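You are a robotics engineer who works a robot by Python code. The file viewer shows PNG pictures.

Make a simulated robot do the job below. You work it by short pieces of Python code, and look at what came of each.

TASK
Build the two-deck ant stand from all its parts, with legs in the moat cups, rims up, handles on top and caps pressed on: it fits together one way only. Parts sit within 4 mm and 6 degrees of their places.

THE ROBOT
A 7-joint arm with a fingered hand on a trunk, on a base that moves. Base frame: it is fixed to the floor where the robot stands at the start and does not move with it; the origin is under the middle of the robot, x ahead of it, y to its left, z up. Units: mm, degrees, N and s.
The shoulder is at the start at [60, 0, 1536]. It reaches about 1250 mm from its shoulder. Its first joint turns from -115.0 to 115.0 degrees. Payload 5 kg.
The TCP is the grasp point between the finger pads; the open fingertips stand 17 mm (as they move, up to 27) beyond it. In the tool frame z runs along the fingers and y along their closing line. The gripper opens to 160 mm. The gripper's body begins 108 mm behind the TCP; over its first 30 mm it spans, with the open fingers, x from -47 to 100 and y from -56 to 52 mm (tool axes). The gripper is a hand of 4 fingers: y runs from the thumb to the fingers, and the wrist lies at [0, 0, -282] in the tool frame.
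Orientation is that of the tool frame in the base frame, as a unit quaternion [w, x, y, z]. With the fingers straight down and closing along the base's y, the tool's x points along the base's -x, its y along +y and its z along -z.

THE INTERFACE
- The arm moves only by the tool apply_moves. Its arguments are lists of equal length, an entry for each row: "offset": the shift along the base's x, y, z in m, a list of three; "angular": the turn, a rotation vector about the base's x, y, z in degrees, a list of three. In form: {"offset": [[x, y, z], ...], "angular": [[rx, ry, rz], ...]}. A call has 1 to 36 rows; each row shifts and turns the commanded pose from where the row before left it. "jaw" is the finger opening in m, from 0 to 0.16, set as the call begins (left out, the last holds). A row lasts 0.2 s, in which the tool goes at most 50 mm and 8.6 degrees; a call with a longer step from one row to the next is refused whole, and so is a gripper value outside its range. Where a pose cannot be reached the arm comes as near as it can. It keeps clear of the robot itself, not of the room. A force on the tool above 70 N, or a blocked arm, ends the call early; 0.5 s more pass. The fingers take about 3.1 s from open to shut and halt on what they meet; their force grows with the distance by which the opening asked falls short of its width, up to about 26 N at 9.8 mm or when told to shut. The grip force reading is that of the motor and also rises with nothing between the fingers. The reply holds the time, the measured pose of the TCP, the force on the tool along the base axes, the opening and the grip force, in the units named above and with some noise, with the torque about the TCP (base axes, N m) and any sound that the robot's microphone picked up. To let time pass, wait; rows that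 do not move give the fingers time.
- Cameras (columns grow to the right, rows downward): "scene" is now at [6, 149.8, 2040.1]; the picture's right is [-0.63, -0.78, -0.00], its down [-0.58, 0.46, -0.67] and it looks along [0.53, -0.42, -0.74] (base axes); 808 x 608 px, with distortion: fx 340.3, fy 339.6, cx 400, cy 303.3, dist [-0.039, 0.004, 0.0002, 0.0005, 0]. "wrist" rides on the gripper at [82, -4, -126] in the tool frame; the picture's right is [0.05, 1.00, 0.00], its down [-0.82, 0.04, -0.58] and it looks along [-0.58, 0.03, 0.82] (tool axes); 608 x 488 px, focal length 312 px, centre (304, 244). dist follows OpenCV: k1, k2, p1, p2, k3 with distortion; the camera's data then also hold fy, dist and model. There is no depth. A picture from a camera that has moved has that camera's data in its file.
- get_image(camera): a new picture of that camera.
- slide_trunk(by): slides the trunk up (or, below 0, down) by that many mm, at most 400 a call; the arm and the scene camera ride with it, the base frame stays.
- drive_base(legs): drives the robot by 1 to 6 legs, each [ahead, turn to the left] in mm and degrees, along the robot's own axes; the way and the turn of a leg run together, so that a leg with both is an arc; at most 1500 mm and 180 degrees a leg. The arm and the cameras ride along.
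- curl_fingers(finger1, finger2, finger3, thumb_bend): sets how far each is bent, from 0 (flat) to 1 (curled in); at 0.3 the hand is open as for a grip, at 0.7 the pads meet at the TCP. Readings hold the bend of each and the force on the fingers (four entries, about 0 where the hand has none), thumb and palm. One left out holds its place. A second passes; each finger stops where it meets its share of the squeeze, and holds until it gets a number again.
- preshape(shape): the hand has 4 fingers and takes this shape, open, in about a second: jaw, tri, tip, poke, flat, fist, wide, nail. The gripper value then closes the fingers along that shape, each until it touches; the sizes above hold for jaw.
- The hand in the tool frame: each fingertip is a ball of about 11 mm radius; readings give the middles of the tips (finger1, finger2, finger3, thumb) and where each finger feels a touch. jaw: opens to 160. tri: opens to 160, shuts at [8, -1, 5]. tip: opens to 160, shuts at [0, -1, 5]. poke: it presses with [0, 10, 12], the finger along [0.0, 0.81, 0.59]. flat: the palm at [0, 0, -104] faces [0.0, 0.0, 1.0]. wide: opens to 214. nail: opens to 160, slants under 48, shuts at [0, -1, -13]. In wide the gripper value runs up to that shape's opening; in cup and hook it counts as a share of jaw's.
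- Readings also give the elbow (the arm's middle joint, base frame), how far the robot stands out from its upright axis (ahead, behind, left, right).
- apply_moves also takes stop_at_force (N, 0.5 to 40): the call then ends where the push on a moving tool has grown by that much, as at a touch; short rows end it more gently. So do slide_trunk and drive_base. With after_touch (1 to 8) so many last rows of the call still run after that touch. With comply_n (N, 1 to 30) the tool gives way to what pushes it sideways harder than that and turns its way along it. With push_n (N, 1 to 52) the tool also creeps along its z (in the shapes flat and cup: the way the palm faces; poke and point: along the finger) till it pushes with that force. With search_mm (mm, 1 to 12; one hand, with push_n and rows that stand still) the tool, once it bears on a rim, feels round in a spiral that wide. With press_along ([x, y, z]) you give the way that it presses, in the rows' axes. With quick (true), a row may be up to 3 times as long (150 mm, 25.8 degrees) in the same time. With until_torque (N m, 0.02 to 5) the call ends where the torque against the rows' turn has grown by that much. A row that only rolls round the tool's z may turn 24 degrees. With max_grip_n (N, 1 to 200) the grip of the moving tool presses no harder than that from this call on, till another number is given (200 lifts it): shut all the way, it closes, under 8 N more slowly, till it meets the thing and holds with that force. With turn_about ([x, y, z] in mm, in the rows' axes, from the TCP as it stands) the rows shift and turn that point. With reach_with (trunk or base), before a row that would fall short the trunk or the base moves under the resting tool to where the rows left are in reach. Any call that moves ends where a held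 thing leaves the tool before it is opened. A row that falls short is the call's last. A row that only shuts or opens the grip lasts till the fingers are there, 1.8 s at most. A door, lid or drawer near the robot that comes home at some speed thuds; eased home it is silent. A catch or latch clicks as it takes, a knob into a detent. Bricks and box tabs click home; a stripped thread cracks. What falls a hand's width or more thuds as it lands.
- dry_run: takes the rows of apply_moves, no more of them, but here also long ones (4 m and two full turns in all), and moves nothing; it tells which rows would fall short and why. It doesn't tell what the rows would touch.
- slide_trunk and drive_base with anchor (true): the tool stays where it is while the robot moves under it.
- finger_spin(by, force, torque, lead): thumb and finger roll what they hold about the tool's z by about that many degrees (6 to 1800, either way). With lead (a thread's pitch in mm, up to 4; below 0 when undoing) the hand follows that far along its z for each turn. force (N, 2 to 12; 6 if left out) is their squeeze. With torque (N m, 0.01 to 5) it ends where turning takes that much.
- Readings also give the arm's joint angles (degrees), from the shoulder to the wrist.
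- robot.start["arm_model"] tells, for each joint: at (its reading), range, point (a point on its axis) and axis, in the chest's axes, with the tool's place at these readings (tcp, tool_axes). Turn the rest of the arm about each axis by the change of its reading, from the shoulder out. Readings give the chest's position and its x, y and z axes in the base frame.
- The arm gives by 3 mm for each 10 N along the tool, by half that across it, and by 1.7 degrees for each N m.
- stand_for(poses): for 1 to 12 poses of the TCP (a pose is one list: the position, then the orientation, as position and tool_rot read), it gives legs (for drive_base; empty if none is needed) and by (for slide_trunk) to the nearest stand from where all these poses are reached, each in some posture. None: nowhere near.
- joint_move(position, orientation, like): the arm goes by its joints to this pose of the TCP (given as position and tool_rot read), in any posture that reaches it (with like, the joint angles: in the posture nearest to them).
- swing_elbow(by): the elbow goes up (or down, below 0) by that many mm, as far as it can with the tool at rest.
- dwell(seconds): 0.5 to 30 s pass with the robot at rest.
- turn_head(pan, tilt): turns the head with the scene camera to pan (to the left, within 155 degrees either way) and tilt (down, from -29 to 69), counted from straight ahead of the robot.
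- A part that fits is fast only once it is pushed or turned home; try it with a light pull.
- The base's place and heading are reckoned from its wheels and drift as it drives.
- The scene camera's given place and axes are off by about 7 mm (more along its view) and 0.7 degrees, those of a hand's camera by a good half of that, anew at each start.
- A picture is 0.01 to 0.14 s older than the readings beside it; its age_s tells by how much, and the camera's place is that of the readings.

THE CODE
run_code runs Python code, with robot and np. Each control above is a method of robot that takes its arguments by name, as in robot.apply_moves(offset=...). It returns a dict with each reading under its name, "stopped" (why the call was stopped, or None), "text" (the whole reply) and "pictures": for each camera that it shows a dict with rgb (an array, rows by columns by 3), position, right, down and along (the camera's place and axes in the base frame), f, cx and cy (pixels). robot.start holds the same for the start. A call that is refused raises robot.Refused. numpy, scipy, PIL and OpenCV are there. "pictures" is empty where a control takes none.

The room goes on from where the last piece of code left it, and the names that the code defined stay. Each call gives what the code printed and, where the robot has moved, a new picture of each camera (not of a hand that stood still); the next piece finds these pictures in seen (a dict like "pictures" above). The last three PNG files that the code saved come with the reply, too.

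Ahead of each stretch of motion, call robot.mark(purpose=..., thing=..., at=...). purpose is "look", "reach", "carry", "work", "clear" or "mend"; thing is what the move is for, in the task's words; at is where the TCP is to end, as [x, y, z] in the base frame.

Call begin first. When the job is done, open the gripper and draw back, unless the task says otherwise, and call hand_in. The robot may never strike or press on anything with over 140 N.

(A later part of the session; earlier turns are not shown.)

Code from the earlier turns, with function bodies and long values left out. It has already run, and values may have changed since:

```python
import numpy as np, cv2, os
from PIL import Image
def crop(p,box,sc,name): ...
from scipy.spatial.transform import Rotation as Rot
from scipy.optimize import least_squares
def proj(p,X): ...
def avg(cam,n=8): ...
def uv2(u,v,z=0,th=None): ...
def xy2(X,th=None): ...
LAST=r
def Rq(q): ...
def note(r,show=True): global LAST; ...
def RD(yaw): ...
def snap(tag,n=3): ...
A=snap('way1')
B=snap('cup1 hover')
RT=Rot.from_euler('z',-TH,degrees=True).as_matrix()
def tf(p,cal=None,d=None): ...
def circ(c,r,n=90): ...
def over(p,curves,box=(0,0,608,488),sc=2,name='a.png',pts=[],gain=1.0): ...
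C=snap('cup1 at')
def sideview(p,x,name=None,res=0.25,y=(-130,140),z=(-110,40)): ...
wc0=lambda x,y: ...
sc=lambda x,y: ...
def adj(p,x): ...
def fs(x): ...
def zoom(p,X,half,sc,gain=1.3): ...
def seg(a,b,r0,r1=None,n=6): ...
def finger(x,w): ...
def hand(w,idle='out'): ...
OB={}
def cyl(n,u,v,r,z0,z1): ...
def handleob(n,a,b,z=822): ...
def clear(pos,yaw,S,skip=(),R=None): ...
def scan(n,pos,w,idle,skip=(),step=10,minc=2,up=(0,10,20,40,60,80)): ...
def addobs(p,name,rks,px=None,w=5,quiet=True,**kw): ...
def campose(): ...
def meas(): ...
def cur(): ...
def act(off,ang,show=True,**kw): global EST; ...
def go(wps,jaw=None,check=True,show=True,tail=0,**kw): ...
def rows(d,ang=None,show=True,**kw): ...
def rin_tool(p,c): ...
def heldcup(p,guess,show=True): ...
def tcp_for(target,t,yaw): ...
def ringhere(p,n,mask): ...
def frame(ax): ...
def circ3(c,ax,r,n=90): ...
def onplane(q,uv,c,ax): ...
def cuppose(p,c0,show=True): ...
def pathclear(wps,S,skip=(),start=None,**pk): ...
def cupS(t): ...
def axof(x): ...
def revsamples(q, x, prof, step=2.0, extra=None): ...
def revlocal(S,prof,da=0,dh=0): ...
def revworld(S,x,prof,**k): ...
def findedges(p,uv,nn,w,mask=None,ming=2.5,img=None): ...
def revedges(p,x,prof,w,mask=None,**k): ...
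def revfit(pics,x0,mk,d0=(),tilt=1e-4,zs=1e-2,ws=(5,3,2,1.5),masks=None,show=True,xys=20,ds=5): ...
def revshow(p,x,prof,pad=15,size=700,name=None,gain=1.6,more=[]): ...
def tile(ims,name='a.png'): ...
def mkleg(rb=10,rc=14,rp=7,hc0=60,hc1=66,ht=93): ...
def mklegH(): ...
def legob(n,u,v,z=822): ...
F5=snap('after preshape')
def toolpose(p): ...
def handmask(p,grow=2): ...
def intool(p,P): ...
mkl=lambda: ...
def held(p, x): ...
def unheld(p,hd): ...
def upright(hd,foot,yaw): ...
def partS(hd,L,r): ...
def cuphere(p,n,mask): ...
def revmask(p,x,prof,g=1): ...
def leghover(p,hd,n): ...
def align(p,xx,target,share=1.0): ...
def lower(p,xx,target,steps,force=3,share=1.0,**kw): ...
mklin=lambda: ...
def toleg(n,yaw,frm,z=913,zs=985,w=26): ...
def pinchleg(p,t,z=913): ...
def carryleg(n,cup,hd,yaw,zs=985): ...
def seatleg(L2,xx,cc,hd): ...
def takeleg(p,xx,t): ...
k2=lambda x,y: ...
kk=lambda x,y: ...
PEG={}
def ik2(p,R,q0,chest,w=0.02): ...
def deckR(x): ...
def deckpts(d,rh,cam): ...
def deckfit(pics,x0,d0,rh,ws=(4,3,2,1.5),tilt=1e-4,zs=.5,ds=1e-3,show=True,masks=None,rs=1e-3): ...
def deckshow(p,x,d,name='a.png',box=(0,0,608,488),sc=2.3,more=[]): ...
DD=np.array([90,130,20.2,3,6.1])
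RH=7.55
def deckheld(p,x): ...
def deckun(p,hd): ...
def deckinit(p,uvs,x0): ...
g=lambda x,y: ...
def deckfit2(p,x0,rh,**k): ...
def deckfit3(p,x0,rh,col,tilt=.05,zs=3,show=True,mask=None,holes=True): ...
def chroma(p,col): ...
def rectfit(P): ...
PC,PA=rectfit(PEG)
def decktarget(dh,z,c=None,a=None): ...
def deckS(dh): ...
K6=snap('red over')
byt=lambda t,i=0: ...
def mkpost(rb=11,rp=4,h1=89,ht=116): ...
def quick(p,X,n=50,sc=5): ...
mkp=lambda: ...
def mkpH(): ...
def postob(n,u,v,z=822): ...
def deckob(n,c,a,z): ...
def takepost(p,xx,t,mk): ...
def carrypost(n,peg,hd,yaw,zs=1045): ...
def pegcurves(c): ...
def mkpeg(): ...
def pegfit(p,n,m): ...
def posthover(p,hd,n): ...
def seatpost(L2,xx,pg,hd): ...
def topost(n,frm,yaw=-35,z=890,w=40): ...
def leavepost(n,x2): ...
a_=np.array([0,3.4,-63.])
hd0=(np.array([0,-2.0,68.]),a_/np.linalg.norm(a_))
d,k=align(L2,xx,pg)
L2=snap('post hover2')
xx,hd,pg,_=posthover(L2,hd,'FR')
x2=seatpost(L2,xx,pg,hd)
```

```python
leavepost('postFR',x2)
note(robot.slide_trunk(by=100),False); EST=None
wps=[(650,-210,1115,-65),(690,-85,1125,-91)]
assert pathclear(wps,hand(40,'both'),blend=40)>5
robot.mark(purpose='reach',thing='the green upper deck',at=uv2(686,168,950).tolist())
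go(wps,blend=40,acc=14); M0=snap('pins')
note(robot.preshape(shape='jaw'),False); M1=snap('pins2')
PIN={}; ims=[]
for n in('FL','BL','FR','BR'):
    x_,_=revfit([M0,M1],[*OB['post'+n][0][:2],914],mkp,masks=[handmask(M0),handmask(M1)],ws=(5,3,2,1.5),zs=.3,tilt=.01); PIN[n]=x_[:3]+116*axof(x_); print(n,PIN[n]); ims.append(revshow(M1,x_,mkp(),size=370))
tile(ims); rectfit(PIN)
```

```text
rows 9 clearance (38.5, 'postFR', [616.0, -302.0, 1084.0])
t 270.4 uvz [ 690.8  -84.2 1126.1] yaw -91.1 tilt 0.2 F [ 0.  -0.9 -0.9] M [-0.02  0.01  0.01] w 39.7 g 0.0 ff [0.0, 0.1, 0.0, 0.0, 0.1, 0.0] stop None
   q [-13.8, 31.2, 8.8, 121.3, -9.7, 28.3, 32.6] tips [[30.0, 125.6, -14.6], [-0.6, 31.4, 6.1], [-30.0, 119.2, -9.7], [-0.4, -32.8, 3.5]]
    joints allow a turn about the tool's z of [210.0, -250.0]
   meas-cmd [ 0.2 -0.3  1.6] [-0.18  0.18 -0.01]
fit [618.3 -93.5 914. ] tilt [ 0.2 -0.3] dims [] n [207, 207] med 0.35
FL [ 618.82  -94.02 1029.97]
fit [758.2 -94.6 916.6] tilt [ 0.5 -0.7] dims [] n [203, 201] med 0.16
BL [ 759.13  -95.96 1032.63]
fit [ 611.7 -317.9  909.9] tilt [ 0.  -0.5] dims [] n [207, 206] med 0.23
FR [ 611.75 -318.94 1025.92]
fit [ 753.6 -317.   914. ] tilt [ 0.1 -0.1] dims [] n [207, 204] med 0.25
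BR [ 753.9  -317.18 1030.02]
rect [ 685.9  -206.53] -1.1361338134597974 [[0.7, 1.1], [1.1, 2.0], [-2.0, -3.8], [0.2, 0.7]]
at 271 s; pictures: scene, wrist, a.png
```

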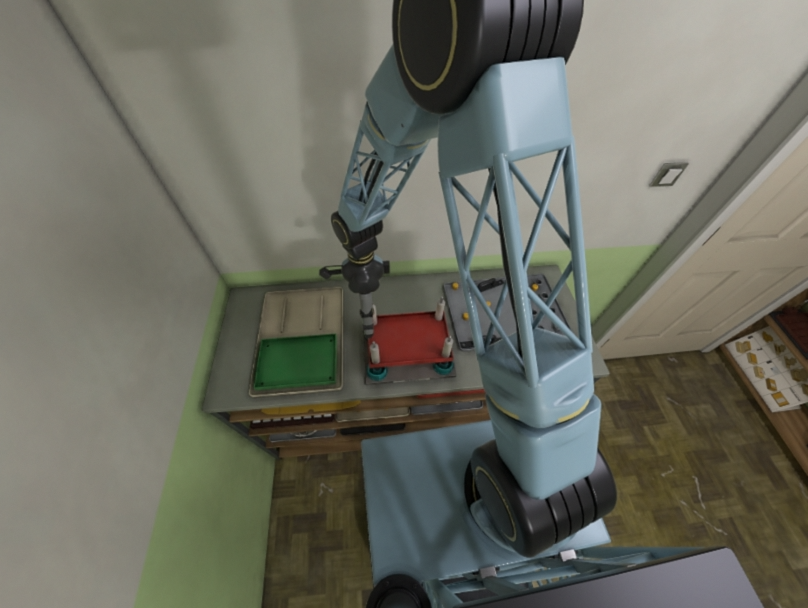

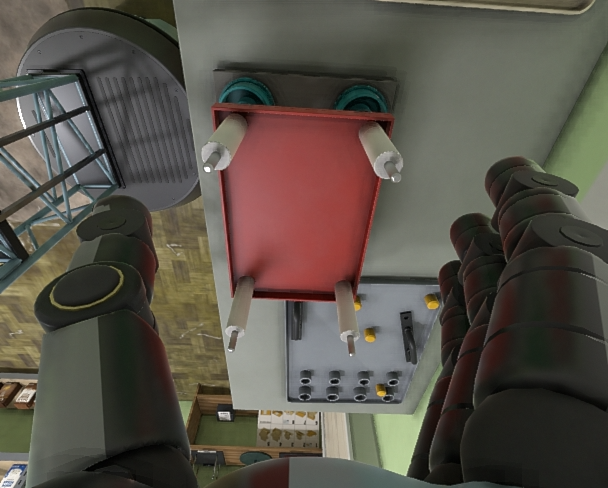

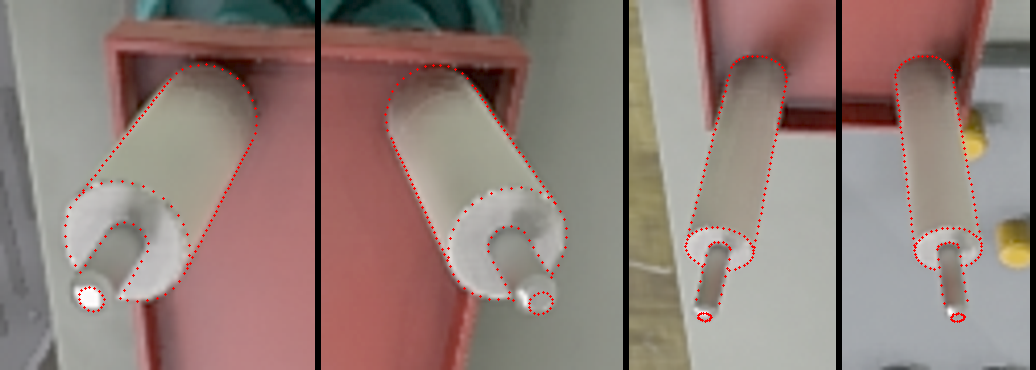

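```python
ims=[]
for P_ in(M0,M1):
    PIN_={}
    xr=deckfit3(P_,np.r_[PC,907.7,PA,0,0],RH,0,tilt=.0005,zs=.5,holes=False)
    for n in('FL','BL','FR','BR'):
        x_,_=revfit([P_],[*OB['post'+n][0][:2],913.9],mkp,masks=[handmask(P_)],ws=(4,3,2,1.5),zs=.005,tilt=1e-5); PIN_[n]=x_[:3]+116*axof(x_)
        if P_ is M1: ims.append(revshow(M1,x_,mkp(),size=370)); PIN[n]=(PIN0[n]+PIN_[n])/2
    rectfit(PIN_); PIN0=PIN_
tile(ims); QC,QA=rectfit(PIN)
for n in PIN: postob('post'+n,*PIN[n][:2],914)
wps=[(686,60,1110,-91.2),(686,168,1040,-91.2),(686,168,935,-91.2)]
assert pathclear(wps,hand(160,'jaw'),blend=40)>10
go(wps,jaw=114,blend=40,acc=14); M2=snap('green hover')
xg=deckfit3(M2,np.r_[685,170,830.7,np.radians(-1.2),0,0],5,1,tilt=.002,zs=1)
_,dg=deckfit([M2],xg,DD,5,ws=(2,1.5,1.2),ds=1,rs=1,zs=.01); print(intool(M2,xg[:3]))
deckshow(M2,xg,np.r_[DD,5],name='b.png');
```

```text
deck [ 685.3 -200.7  910.3] yaw,rx,ry [-1.44 -0.    0.  ] n 188 med 0.22
fit [618.9 -93.9 913.9] tilt [ 0. -0.] dims [] n [205] med 0.18
fit [759.9 -96.9 913.9] tilt [ 0. -0.] dims [] n [204] med 0.23
fit [ 613.  -314.1  913.9] tilt [0. 0.] dims [] n [208] med 0.23
fit [ 753.9 -317.6  913.9] tilt [ 0. -0.] dims [] n [207] med 0.21
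rect [ 686.45 -205.6 ] -1.4711910160036168 [[-0.4, -0.0], [0.6, 0.6], [-0.6, -0.3], [0.3, -0.2]]
deck [ 685.1 -200.6  909. ] yaw,rx,ry [-1.39 -0.    0.  ] n 254 med 0.15
fit [618.2 -93.6 913.9] tilt [ 0. -0.] dims [] n [205] med 0.2
fit [759.3 -96.3 913.9] tilt [ 0. -0.] dims [] n [202] med 0.21
fit [ 612.7 -313.8  913.9] tilt [ 0. -0.] dims [] n [207] med 0.21
fit [ 753.7 -316.8  913.9] tilt [0. 0.] dims [] n [207] med 0.23
rect [ 685.98 -205.13] -1.3692981568389024 [[-0.4, -0.1], [0.7, 0.5], [-0.7, -0.4], [0.3, -0.1]]
rect [ 686.21 -205.37] -1.4202490868932085 [[-0.4, -0.1], [0.7, 0.6], [-0.6, -0.4], [0.3, -0.1]]
rows 11 clearance (75.7, 'postBL', [689.0, -53.0, 1122.0])
t 274.1 uvz [686.7 168.9 932.9] yaw -90.8 tilt 0.4 F [ 0.2 -0.2 -0.3] M [ 0.01 -0.01 -0.01] w 114.0 g 0.0 ff [0.0, 0.0, 0.1, 0.0, 0.0, 0.0] stop None
   q [-37.3, 58.6, 5.2, 96.4, -9.5, 25.3, 51.3] tips [[30.7, 68.2, 7.2], [0.0, 67.7, 6.6], [-30.2, 68.6, 6.9], [-0.1, -70.6, 3.5]]
    joints allow a turn about the tool's z of [180.0, -270.0]
   meas-cmd [ 0.3  1.3 -2. ] [0.27 0.25 0.38]
deck [683.8 171.3 830.3] yaw,rx,ry [-1.35  0.   -0.01] n 237 med 0.15
deck [683.8 171.3 830.3] yaw,rx,ry [-1.35  0.   -0.01] dims [ 89.95 129.88  20.     2.77   6.19   4.63] n [np.int64(239)] med 0.06
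[  1.16  -1.6  102.82]
at 274 s; pictures: scene, wrist, a.png, b.png
```

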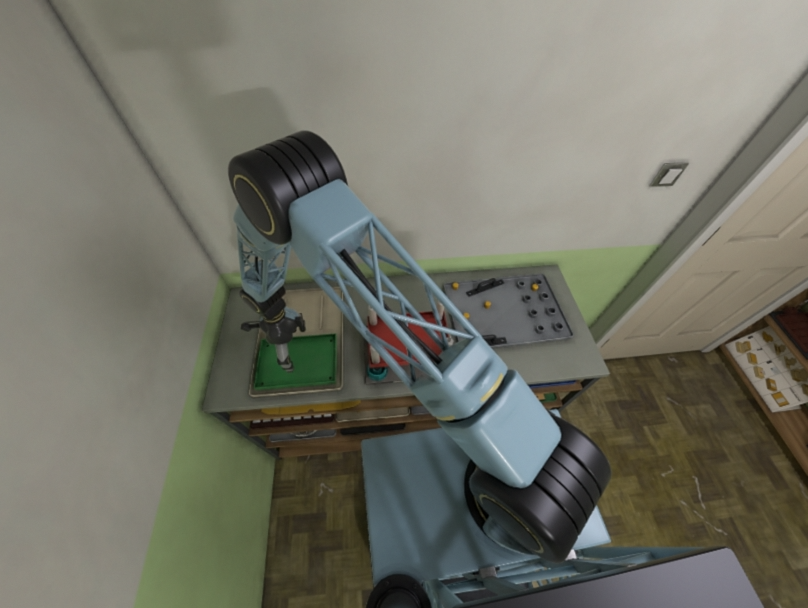

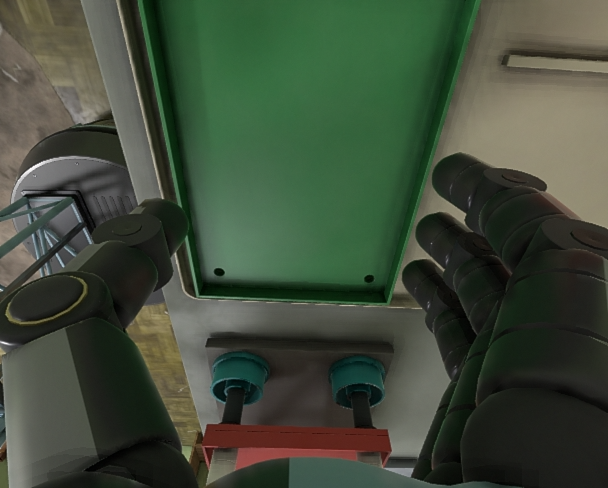

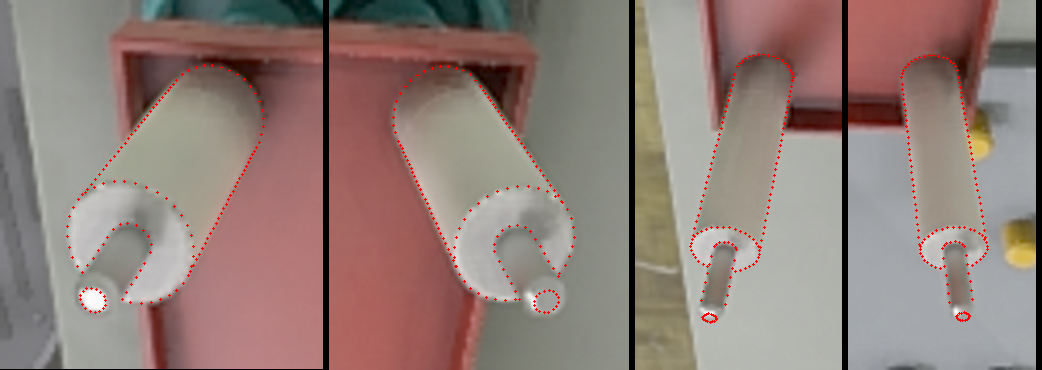

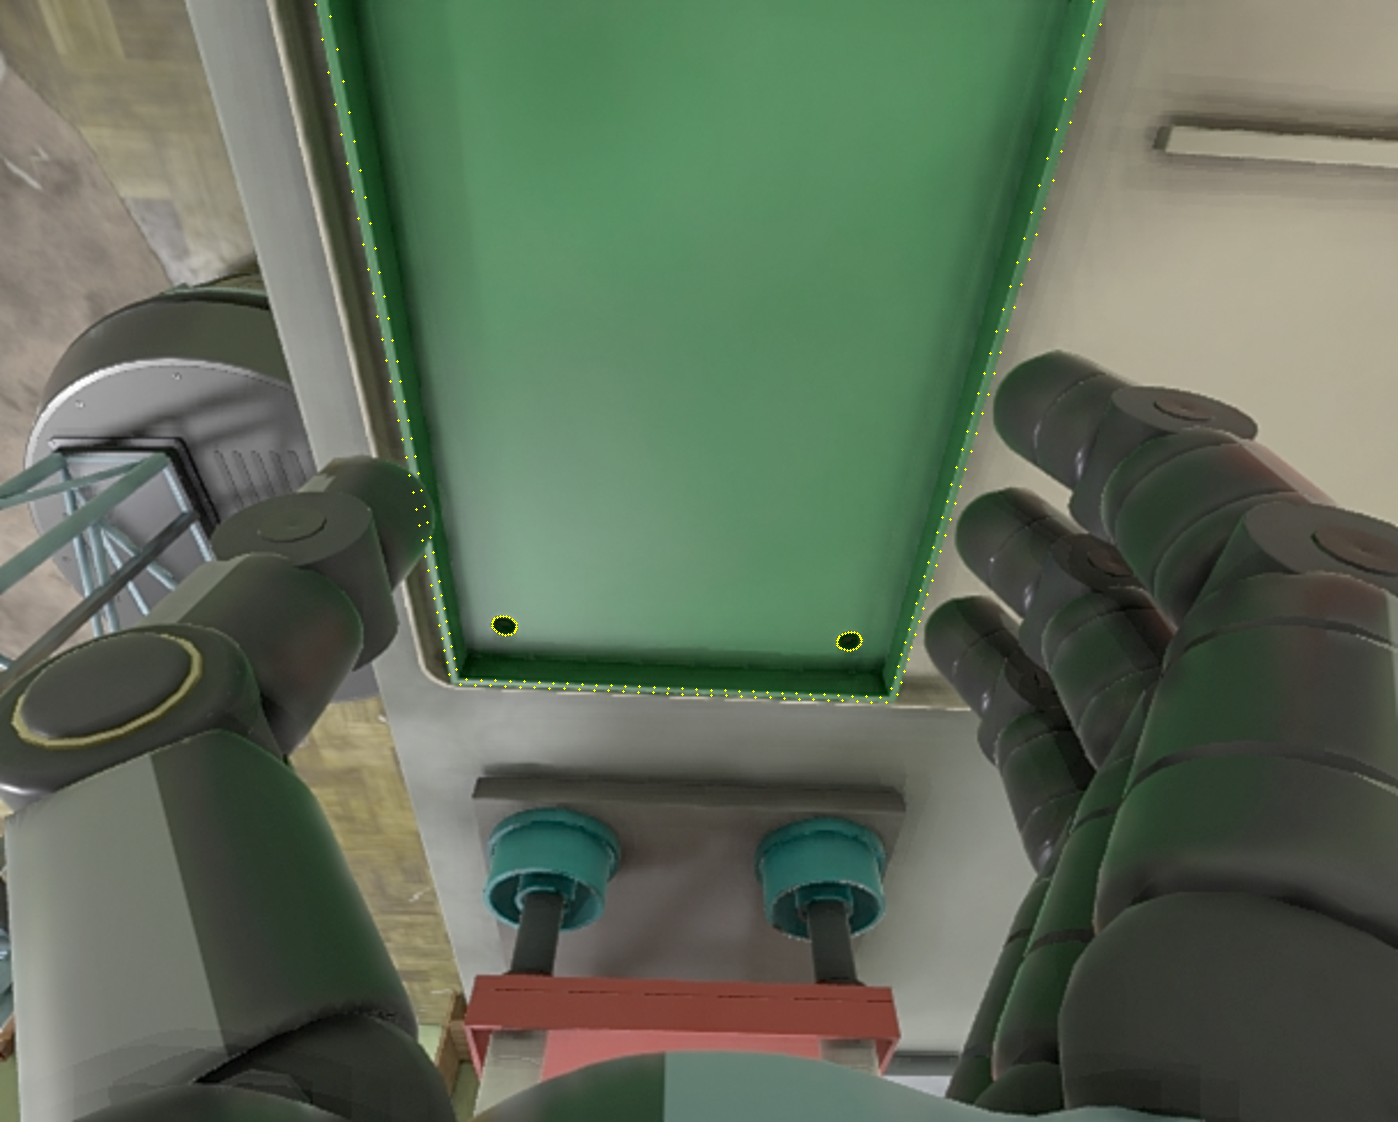

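```python
Rg=Rot.from_rotvec(np.radians(np.array([0,-0.8,0])@RT))*RD(-91.35)
robot.mark(purpose='reach',thing='the green upper deck',at=uv2(683,171,856).tolist())
go([(683.6,170.9,900,Rg),(683.6,170.9,864,Rg)],vmax=25,acc=12); M3=snap('green in')
xg=deckfit3(M3,xg,4.8,1,tilt=.002,zs=1); t=intool(M3,xg[:3]); print(t)
X,R=toolpose(M3); d=R@np.array([t[0],t[1]-0.5,0]); d[2]=-1
assert np.abs(d).max()<4
rows([d]+[[0,0,-1.5]]*8,stop_at_force=3)
rows([[0,0,0]]*10,jaw=141)
```

```text
t 275.5 uvz [682.6 171.5 864.6] yaw -91.3 tilt 0.6 F [-1.   0.   0.2] M [ 0.   -0.01  0.02] w 114.0 g 0.1 ff [0.0, 0.1, 0.0, 0.0, 0.1, 0.1] stop None
   q [-39.3, 65.2, 3.2, 93.5, -9.4, 20.9, 52.6] tips [[30.7, 68.2, 7.2], [0.0, 67.7, 6.6], [-30.2, 68.6, 6.9], [-0.1, -70.6, 3.5]]
    joints allow a turn about the tool's z of [170.0, -270.0]
   meas-cmd [-1.3 -0.1  0.9] [ 0.13  0.17 -0.04]
deck [683.  170.  830.6] yaw,rx,ry [-1.32 -0.02 -0.01] n 193 med 0.14
[-0.17  0.69 34.71]
t 277.8 uvz [684.2 170.8 854.7] yaw -91.3 tilt 0.6 F [-0.7 -0.8  0.8] M [-0.02  0.    0.03] w 113.9 g 0.0 ff [0.1, 0.0, 0.5, 0.1, 0.7, 0.1] stop stopped in row 9: the force on the tool changed by as much as was asked; the commanded pose now lies on the row's line, as far along as the tool got
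   q [-39.3, 66.1, 3.2, 92.8, -9.3, 20.7, 52.4] tips [[30.7, 68.2, 7.2], [0.0, 67.7, 6.6], [-30.2, 68.6, 6.9], [-0.1, -70.6, 3.5]]
    touch [None, None, [-32.0, 71.7, 18.5], [-3.3, -78.6, 17.3]]
    joints allow a turn about the tool's z of [170.0, -270.0]
    stopped in row 9 the force on the tool changed by as much as was asked; the commanded pose now lies on the row's line, as far along as the tool got
t 285.1 uvz [684.7 170.7 858.6] yaw -91.2 tilt 0.5 F [ 0.8 -0.3  5.7] M [ 0.13  0.75 -0.02] w 141.6 g 0.1 ff [17.8, 13.3, 14.6, 0.0, 47.3, 0.1] stop None
   q [-38.0, 66.1, 4.3, 92.5, -9.2, 21.8, 51.4] tips [[29.6, 78.8, 7.1], [-0.2, 78.8, 7.2], [-29.8, 79.7, 6.7], [0.5, -72.1, 6.6]]
    mean force [-1.17, 0.33, 4.52]
    touch [[29.6, 90.0, 4.7], [1.0, 90.2, 4.2], [-30.5, 90.2, 3.1], [0.2, -84.5, 7.0]]
    joints allow a turn about the tool's z of [170.0, -270.0]
   meas-cmd [ 0.4 -0.3  3.6] [0.23 1.04 0.11]
at 285 s; pictures: scene, wrist
```

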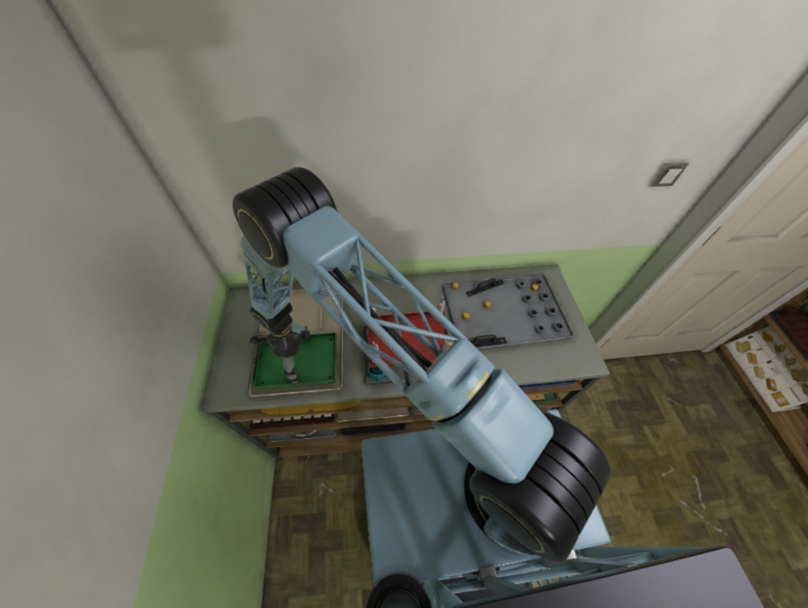

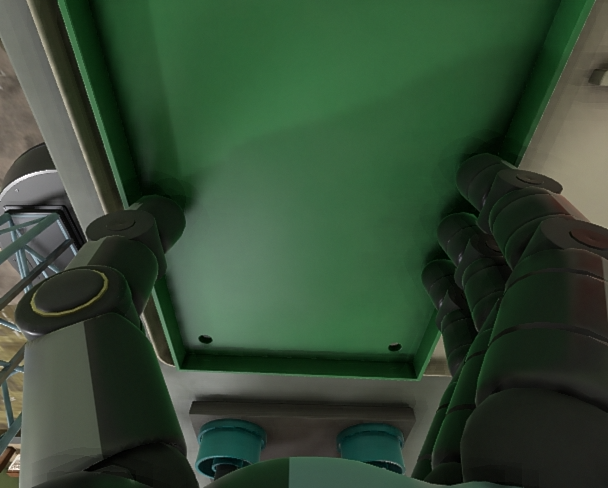

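```python
robot.mark(purpose='carry',thing='the green upper deck',at=uv2(681,-205,1032).tolist())
rows([[0,0,3],[0,0,5],[0,0,6],[0,0,5],[0,0,3]]); M4=snap('green lifted')
dh=deckheld(K6,deckfit3(K6,np.r_[686.6,-206.9,940.6,np.radians([-1.15,-.08,-.6])],RH,0,show=False))
xg=deckfit3(M4,deckun(M4,dh),4.8,1); dh=deckheld(M4,xg); print(dh[0])
assert LAST['finger forces'][4]>30 and 25<dh[0][2]<29.5
W=decktarget(dh,1041,QC,QA); print(W[:3]); p0=xy2(cur()[0])
wps=[(p0[0],p0[1],W[2]+22,W[3]),(W[0],W[1]+10,W[2]+22,W[3]),W]
assert pathclear(wps,deckS(dh),blend=45,vmax=36,acc=9)>4
go(wps,blend=45,vmax=36,acc=9,tail=1); M6=snap('green over')
xg=deckfit3(M6,deckun(M6,dh),4.8,1); dh=deckheld(M6,xg); print(dh[0],'target',QC,np.degrees(QA)); print('by reading',xy2(LAST['position'])+RT@Rq(LAST['tool_rot']).as_matrix()@dh[0],'by cmd',xy2(cur()[0])+RT@cur()[1].as_matrix()@dh[0])
deckshow(M6,xg,np.r_[DD,4.8],more=[circ(PIN[n],3,20) for n in('FR','BR')]);
```

```text
t 286.6 uvz [683.7 171.3 875.4] yaw -91.2 tilt 0.8 F [ 0.1 -0.1 -2.4] M [ 0.    0.04 -0.02] w 140.6 g 0.1 ff [15.2, 16.7, 16.7, 0.1, 48.0, 0.0] stop None
   q [-39.3, 64.0, 3.2, 94.2, -9.1, 21.4, 52.3] tips [[29.9, 81.9, 6.3], [-0.3, 81.5, 5.3], [-30.4, 81.4, 6.3], [-0.4, -71.0, 6.9]]
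    touch [[30.1, 90.8, 3.8], [-0.4, 90.6, 2.9], [-30.1, 91.2, 3.4], [0.1, -82.8, 7.5]]
    joints allow a turn about the tool's z of [170.0, -270.0]
   meas-cmd [-0.7  0.5 -2.9] [-0.15 -0.65 -0.1 ]
deck [689.4 171.8 849.1] yaw,rx,ry [-1.36 -0.36 -2.15] n 200 med 0.13
[ 0.84  5.21 27.89]
(np.float64(681.6537589278289), np.float64(-206.28043217681585), np.float64(1069.001970174585))
rows 20 clearance (9.0, 'postFL', [682.0, -206.0, 1069.0])
t 291.0 uvz [ 682.  -207.2 1067.4] yaw -91.3 tilt 1.2 F [-1.6 -0.4 -1.6] M [ 0.01 -0.03  0.02] w 140.6 g 0.1 ff [15.2, 12.9, 13.6, 0.0, 41.4, 0.0] stop None
   q [-2.1, 35.2, 7.1, 126.8, -10.3, 19.4, 20.9] tips [[29.9, 81.9, 6.3], [-0.3, 81.5, 5.3], [-30.4, 81.4, 6.3], [0.2, -69.8, 6.9]]
    touch [[29.8, 92.0, 3.8], [-0.1, 91.7, 3.2], [-29.5, 92.1, 2.0], [-0.4, -81.8, 7.6]]
    joints allow a turn about the tool's z of [220.0, -250.0]
   meas-cmd [-0.   0.1 -0.8] [ 0.06 -0.34  0.14]
deck [ 686.7 -204.2 1041. ] yaw,rx,ry [-1.38 -0.07 -0.49] n 200 med 0.15
[ 0.81  5.91 27.81] target [ 686.21 -205.37] -1.4202490868932085
by reading [ 687.38 -206.26 1039.49] by cmd [ 686.98 -205.32 1040.66]
at 291 s; pictures: scene, wrist, a.png
```

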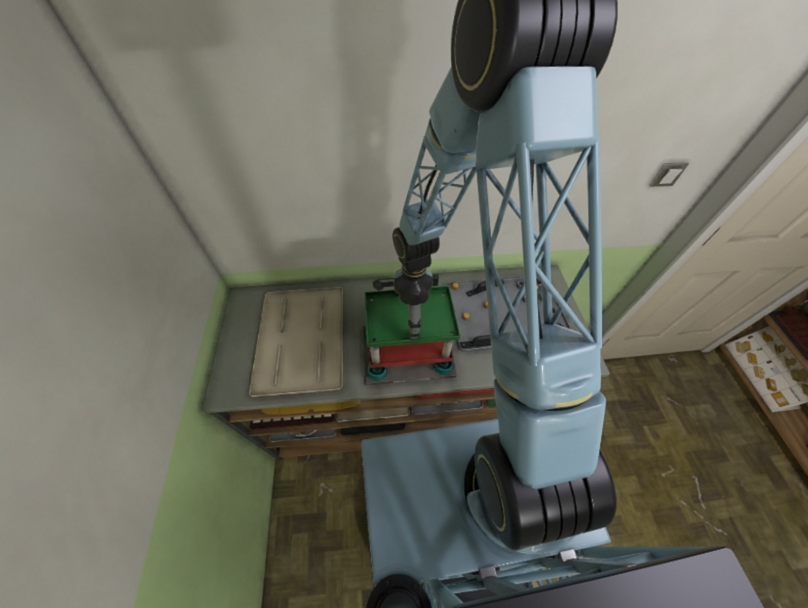

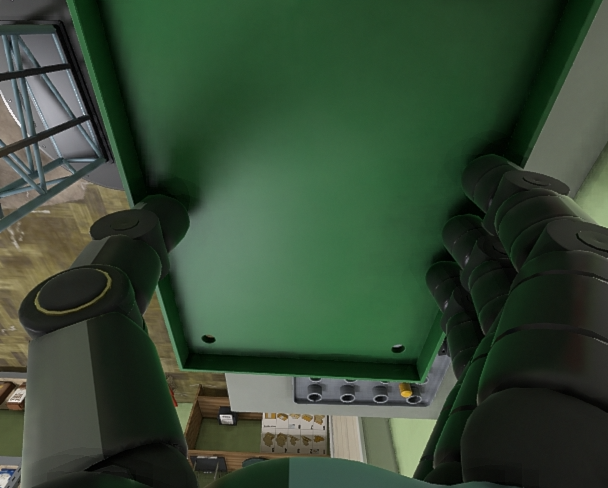

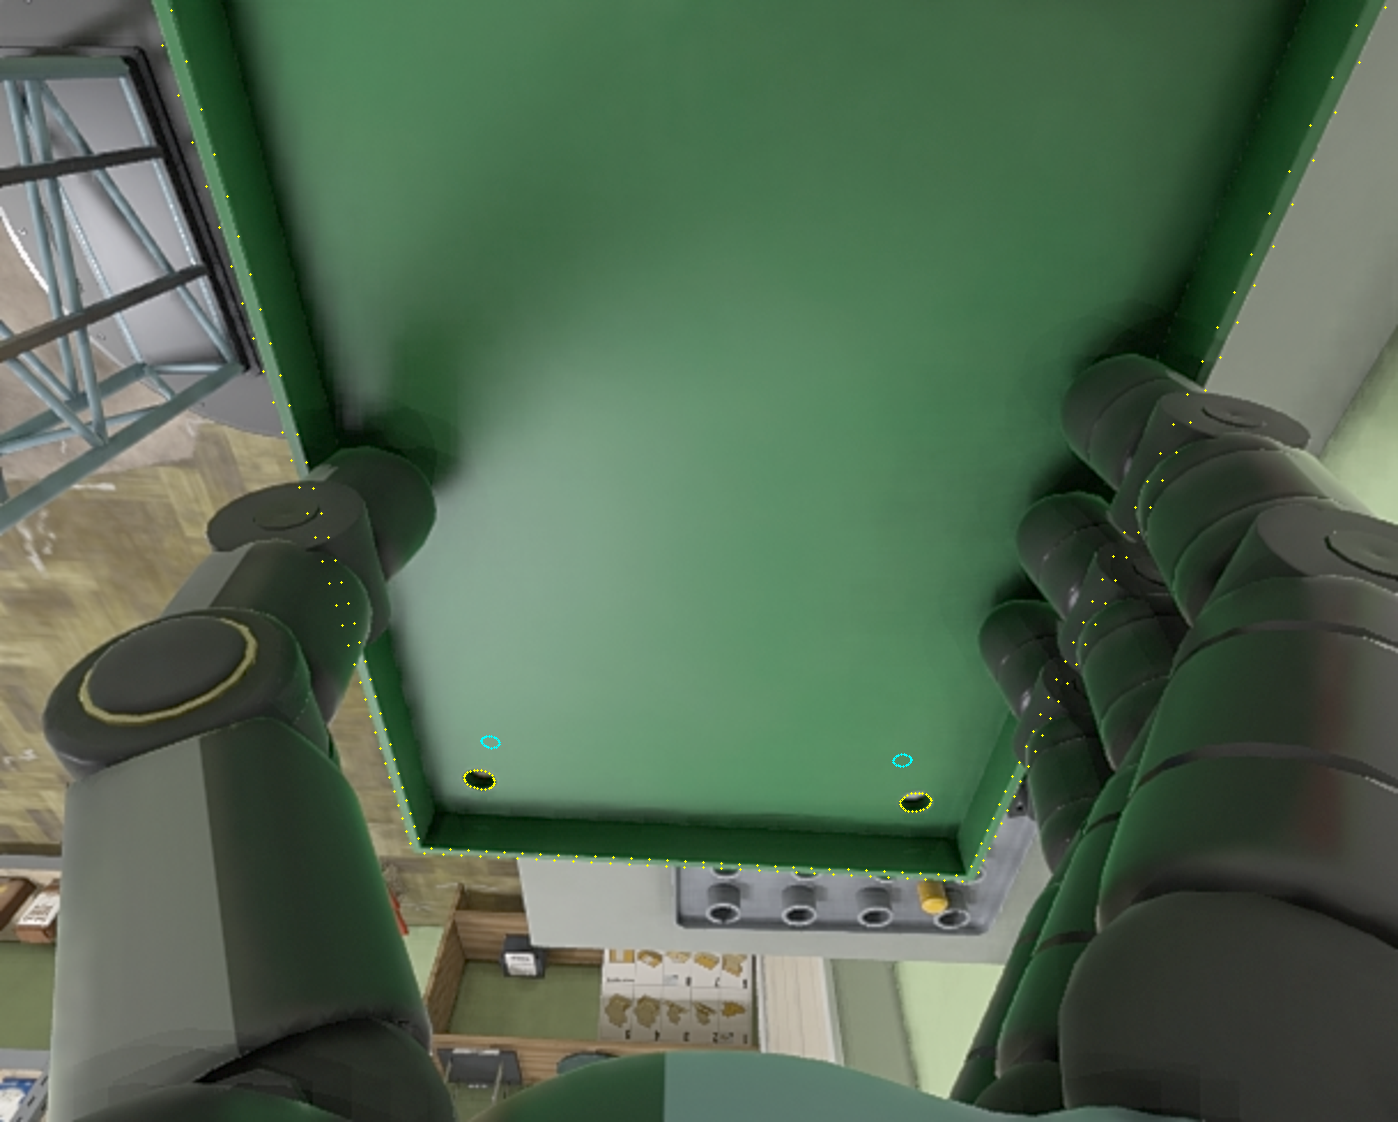

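```python
D_=[[-0.55,-0.1,-1],[0,0,-2],[0,0,-2.5],[0,0,-2],[0,0,-1.5],[0,0,-1.5],[0,0,-1.5],[0,0,-1.5],[0,0,0],[0,0,0]]
K_=np.zeros((len(D_),3));K_[0]=[0.05,0.5,-0.04]
r=rows(D_,K_); M7=snap('green entered')
xg=deckfit3(M7,deckun(M7,dh),4.8,1,holes=False); print(deckheld(M7,xg)[0])
deckshow(M7,xg,np.r_[DD,4.8],box=(150,290,460,400),sc=4.5);
```

```text
t 293.1 uvz [ 680.8 -205.5 1054.8] yaw -91.3 tilt 1.6 F [ 0.4 -0.4 -2.4] M [ 0.04  0.03 -0.01] w 141.2 g 0.0 ff [11.7, 15.6, 12.3, 0.0, 39.4, 0.0] stop None
   q [-2.3, 36.7, 6.8, 126.5, -10.4, 18.6, 20.9] tips [[29.9, 81.9, 6.3], [-0.3, 81.5, 5.3], [-30.4, 81.4, 6.3], [-0.6, -71.3, 7.4]]
    mean force [0.32, -0.1, -2.82]
    touch [[29.7, 91.3, 4.0], [0.1, 91.4, 4.2], [-30.7, 91.2, 4.2], [0.3, -82.8, 8.0]]
    joints allow a turn about the tool's z of [220.0, -250.0]
   meas-cmd [-0.8 -0.5 -0. ] [-0.   -0.24  0.15]
deck [ 684.5 -207.1 1027. ] yaw,rx,ry [-1.27  0.26  0.1 ] n 151 med 0.16
[ 0.9   5.36 28.21]
at 293 s; pictures: scene, wrist, a.png
```

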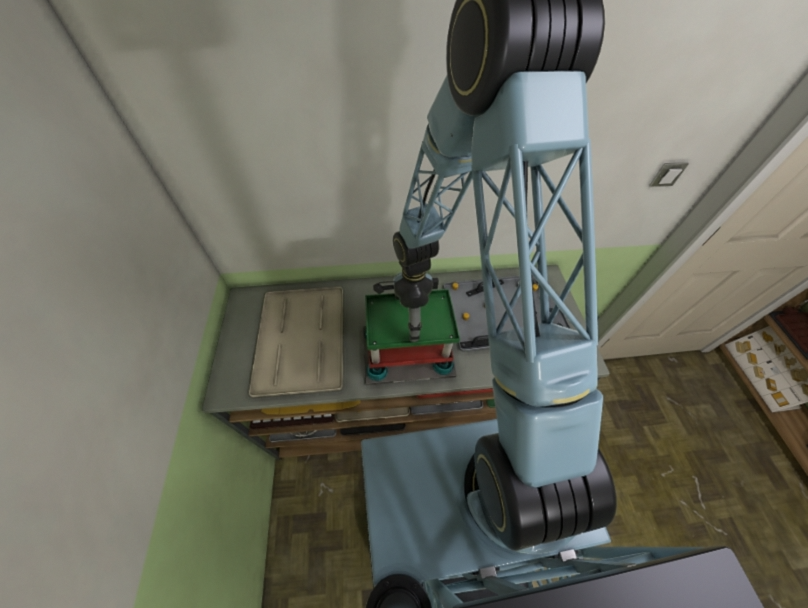

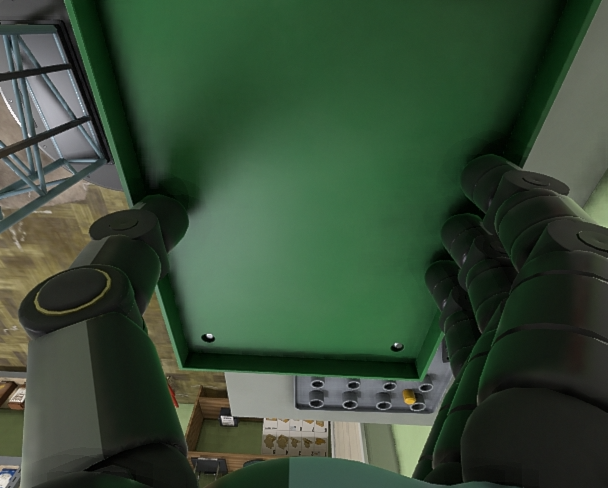

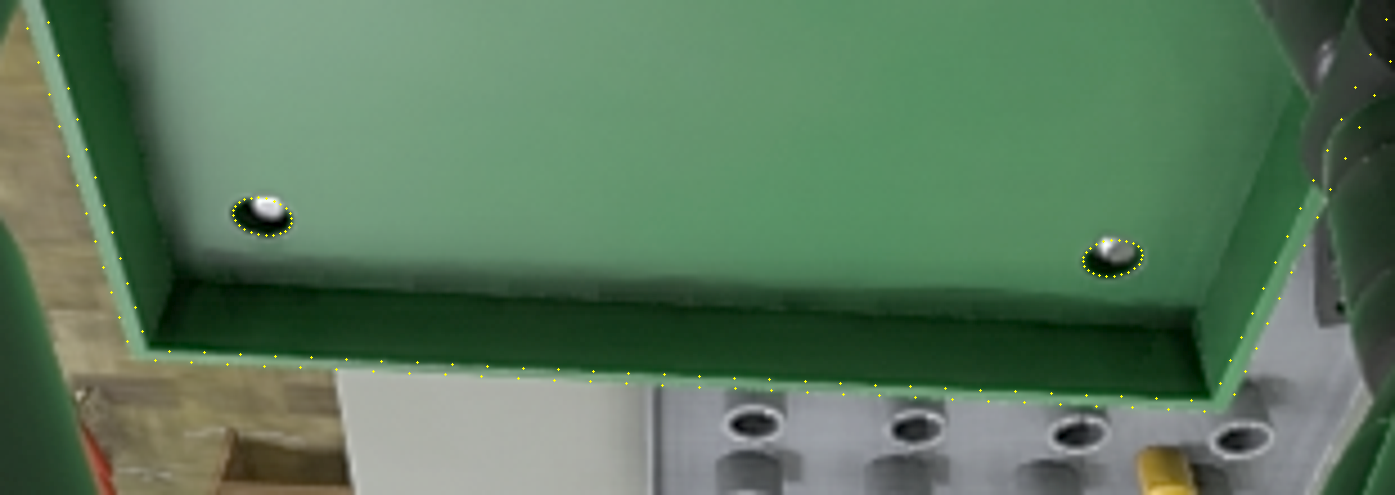

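```python
r=rows([[0.5,0.3,-2],[0,0,-3],[0,0,-4],[0,0,-4],[0,0,-4],[0,0,-3],[0,0,-2],[0,0,-1.5],[0,0,-1],[0,0,0],[0,0,0]]); M8=snap('green down')
xg=deckfit3(M8,deckun(M8,dh),4.8,1,holes=False); print(deckheld(M8,xg)[0])
deckshow(M8,xg,np.r_[DD,4.8],box=(150,290,460,400),sc=4.5);
S5=avg('scene',8); crop(S5,(345,270,485,390),7,'b.png')
```

```text
t 295.4 uvz [ 680.7 -206.9 1031.9] yaw -91.3 tilt 1.4 F [-1.3  1.4  3.3] M [ 0.03 -0.07 -0.03] w 141.1 g 0.1 ff [14.8, 13.9, 13.1, 0.0, 41.9, 0.0] stop None
   q [-3.0, 39.4, 5.9, 126.1, -10.7, 16.0, 21.2] tips [[29.3, 81.3, 7.5], [-0.3, 81.5, 5.3], [-30.4, 81.4, 6.3], [-0.6, -71.3, 7.4]]
    mean force [-0.16, 1.35, 2.8]
    touch [[29.7, 90.9, 3.9], [0.3, 90.5, 4.5], [-30.2, 90.9, 4.2], [0.2, -83.2, 8.2]]
    joints allow a turn about the tool's z of [220.0, -250.0]
   meas-cmd [-0.4 -1.2  2. ] [ 0.1  -0.34 -0.  ]
deck [ 685.6 -206.9 1004.9] yaw,rx,ry [-1.33  0.06 -0.06] n 152 med 0.16
[ 0.92  5.28 28.24]
at 295 s; pictures: scene, wrist, a.png, b.png
```

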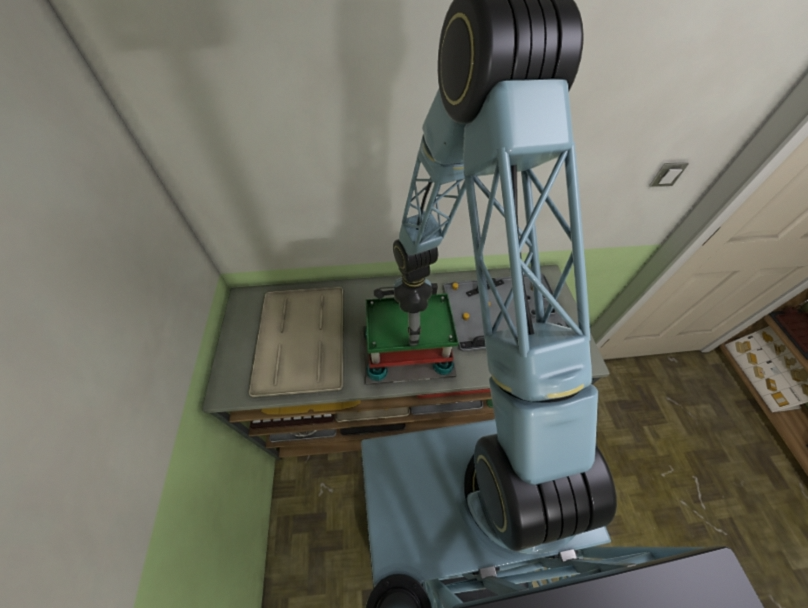

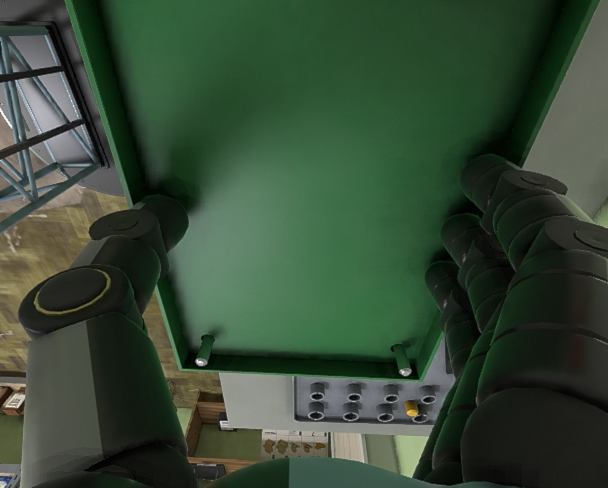

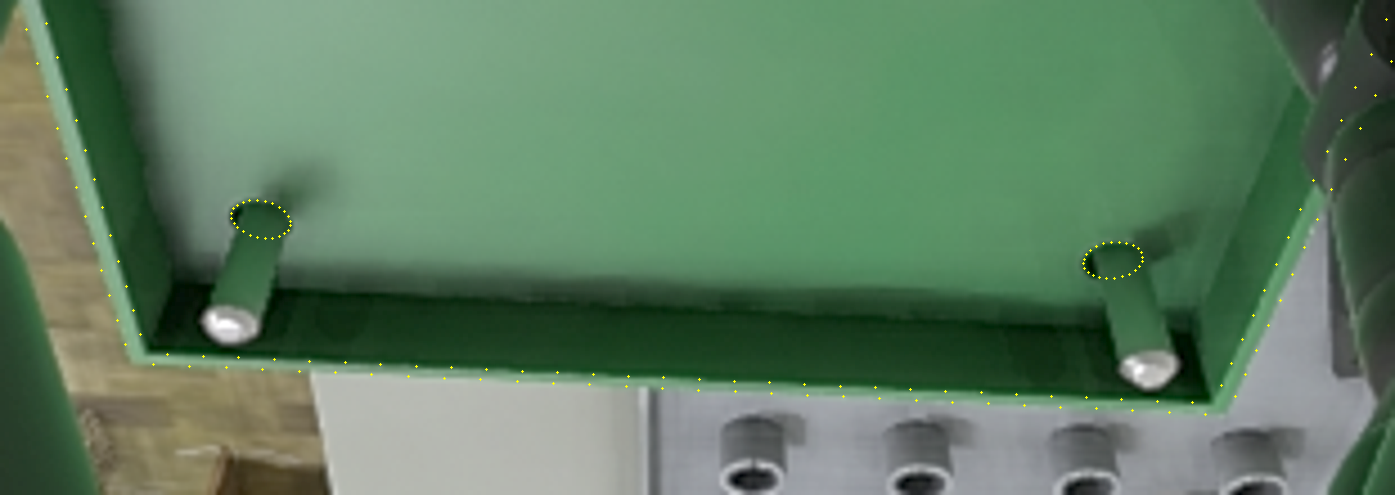

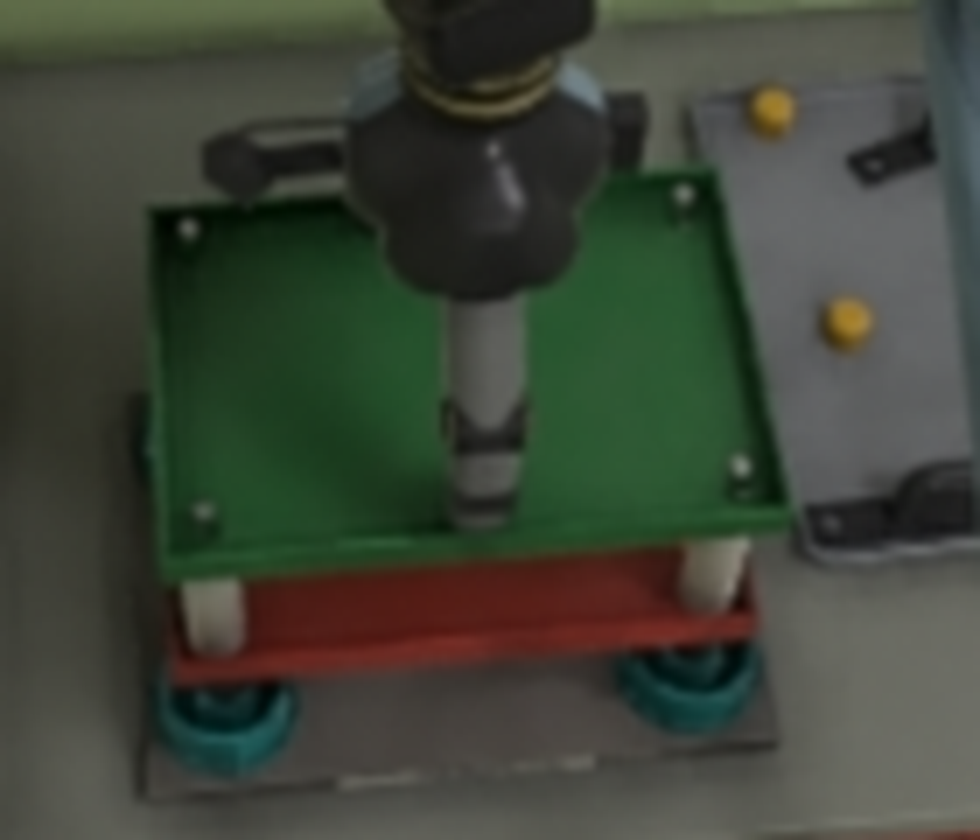

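```python
# handle frame: a along the plate, b across, z up from its underside
def handlepts(d,cam):
    La,Wb,T,rh,ap,zb,rb=d; P=[];Tn=[];K=[]
    def line(a,b,n,k):
        a=np.array(a,float);b=np.array(b,float)
        for t in np.linspace(0.04,.96,n): P.append(a+(b-a)*t);Tn.append((b-a)/np.linalg.norm(b-a));K.append(k)
    for s_ in(-1,1):
        line((-La,s_*Wb,T),(La,s_*Wb,T),44,0); line((s_*La,-Wb,T),(s_*La,Wb,T),8,0)
        for an in np.arange(20)*np.pi/10: P.append((s_*70+rh*np.cos(an),rh*np.sin(an),T));Tn.append((-np.sin(an),np.cos(an),0));K.append(1)
    def tube(a,b,n):
        a=np.array(a,float);b=np.array(b,float);e=(b-a)/np.linalg.norm(b-a);v=cam-a;v=v-e*(v@e);D=np.linalg.norm(v);v/=D;w=np.cross(e,v);c=min(rb/D,1)
        for s_ in(-1,1): o=rb*(c*v+s_*np.sqrt(1-c*c)*w); line(a+o,b+o,n,2)
    tube((-ap+11,0,zb),(ap-11,0,zb),16)
    for s_ in(-1,1): tube((s_*ap,0,T+6),(s_*ap,0,zb-10),6)
    return np.array(P),np.array(Tn),np.array(K)
def handlevis(P,d,cam):
    La,Wb,T,rh,ap,zb,rb=d; C=np.array([(a,0,zb) for a in np.linspace(-ap+4,ap-4,30)]+[(s_*ap,0,z) for s_ in(-1,1) for z in np.linspace(T,zb-3,14)])
    v=cam-P; v/=np.linalg.norm(v,axis=1)[:,None]; w=C[None]-P[:,None]; t=(w*v[:,None]).sum(2); dist=np.linalg.norm(w-t[...,None]*v[:,None],axis=2)
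    return ~((dist<rb-.6)&(t>1)).any(1)
def handlefit(pics,x0,d0,ws=(4,3,2,1.5),tilt=1e-5,zs=.3,ds=1e-4,masks=None,show=True,ming=2):
    x=np.r_[x0,np.zeros(6-len(x0))]; xp=x.copy(); d=np.array(d0,float); dp=d.copy(); masks=masks or [handmask(p,2) for p in pics]; qs=[tf(p) for p in pics]
    loc=lambda q,y:deckR(y).T@(q['position']-y[:3])
    for w in ws:
        E=[]
        for p,q,m in zip(pics,qs,masks):
            cam=loc(q,x); P,T,K=handlepts(d,cam); R=deckR(x); Xw=x[:3]+P@R.T
            uv=proj(q,Xw); t=proj(q,Xw+.1*T@R.T)-uv; t/=np.linalg.norm(t,axis=1)[:,None]; nn=np.c_[-t[:,1],t[:,0]]
            e,ok,g_=findedges(p,uv,nn,w,m,ming=ming); ok&=handlevis(P,d,cam)&((Xw-q['position'])@q['along']>30); E.append((q,ok,e[ok],nn[ok],np.clip(g_[ok]/8,.4,1)))
        def f(y):
            return np.r_[np.concatenate([((proj(q,y[:3]+handlepts(y[6:],loc(q,y))[0][ok]@deckR(y).T)-e)*nn).sum(1)*g_ for q,ok,e,nn,g_ in E]),(y[:2]-xp[:2])/20,(y[2]-xp[2])/zs,(y[4:6]-xp[4:6])/tilt,(y[6:]-dp)/ds]
        o=least_squares(f,np.r_[x,d],loss='cauchy',f_scale=w/5,x_scale='jac',max_nfev=15); x=o.x[:6]; d=o.x[6:]
    if show: print('handle',x[:3].round(1),'yaw,rx,ry',np.degrees(x[3:]).round(2),'dims',d.round(1),'n',[int(e[1].sum()) for e in E],'med',np.median(np.abs(o.fun)).round(2))
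    return x,d
def handleshow(p,x,d,size=900,pad=15,more=[],gain=1.8):
    q=tf(p); cam=deckR(x).T@(q['position']-x[:3]); P,_,_=handlepts(d,cam); Xw=x[:3]+P[handlevis(P,d,cam)]@deckR(x).T; uv=proj(q,np.vstack([Xw]+more))
    lo=np.maximum(uv.min(0)-pad,0).astype(int); hi=np.minimum(uv.max(0)+pad,[608,488]).astype(int)
    return over(p,[Xw]+more,box=(*lo,*hi),sc=size/(hi-lo).max(),name=None,gain=gain)
HD0=(81,11,5,5,35,39,5.5)
pics=[C,B,A,F5,byt('cup4 down',1)]
xh1,HD=handlefit(pics,[688.8,-472.2,822,np.radians(90)],HD0,ws=(5,4,3,2,1.5),ds=3,zs=.01)
Image.fromarray(handleshow(C,xh1,HD,1400)).save('a.png'); tile([handleshow(p,xh1,HD,550) for p in pics[2:]],'b.png')
```

```text
handle [ 688.9 -472.5  822. ] yaw,rx,ry [90.21 -0.    0.  ] dims [83.  10.9  6.   5.1 35.5 42.   6.5] n [157, 160, 163, 160, 133] med 0.33
at 295 s; pictures: a.png, b.png
```

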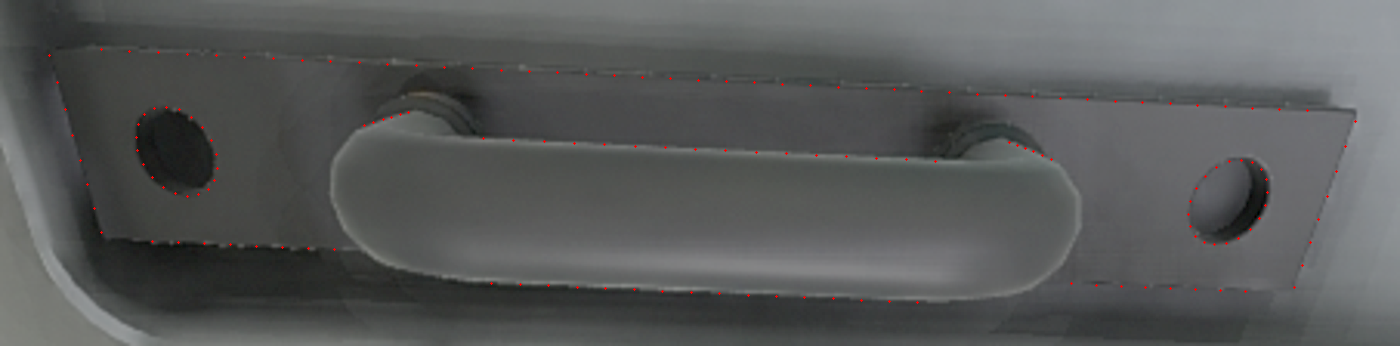

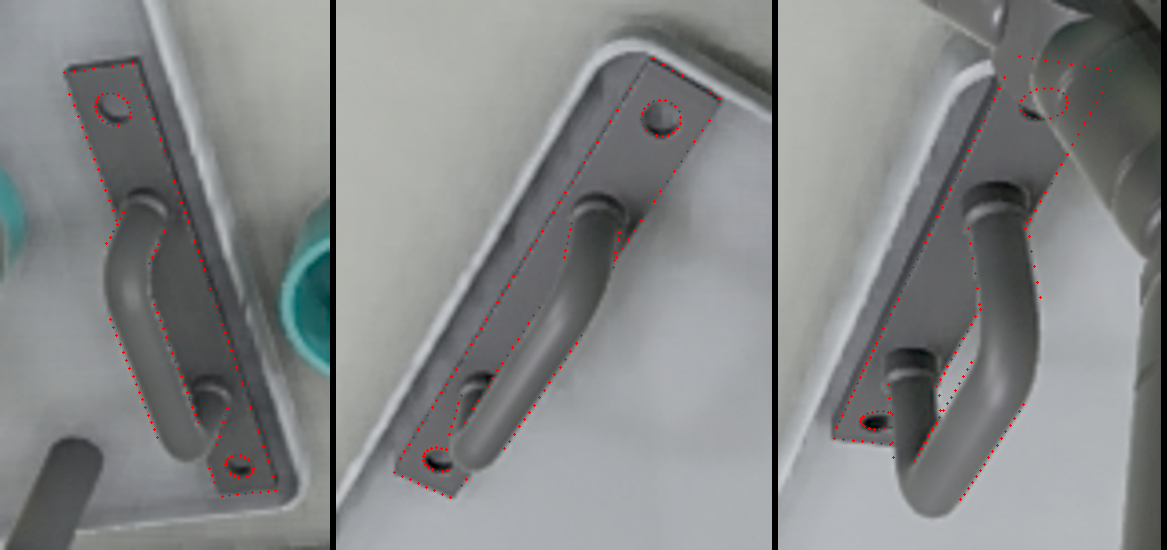

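```python
import inspect
print(cur()); print(OB.keys()); print(HD, xh1)
```

```text
(array([ 557.82, -442.07, 1031.56]), Rotation.from_matrix(array([[ 0.39,  0.92, -0.02],
                            [ 0.92, -0.39,  0.02],
                            [ 0.01, -0.03, -1.  ]])))
dict_keys(['h1', 'h2', 'cap1', 'cap3', 'holdL0', 'holdP0', 'holdL1', 'holdP1', 'holdL2', 'holdP2', 'holdL3', 'holdP3', 'tray', 'cap4', 'cap2', 'cFL', 'cBL', 'cBR', 'cFR', 'legBL', 'legFL', 'legBR', 'legFR', 'red', 'postFL', 'postBL', 'postFR', 'postBR'])
[83.03 10.88  6.    5.09 35.45 42.03  6.54] [ 688.93 -472.53  822.      1.57   -0.      0.  ]
at 295 s; pictures: none, as the robot has not moved
```

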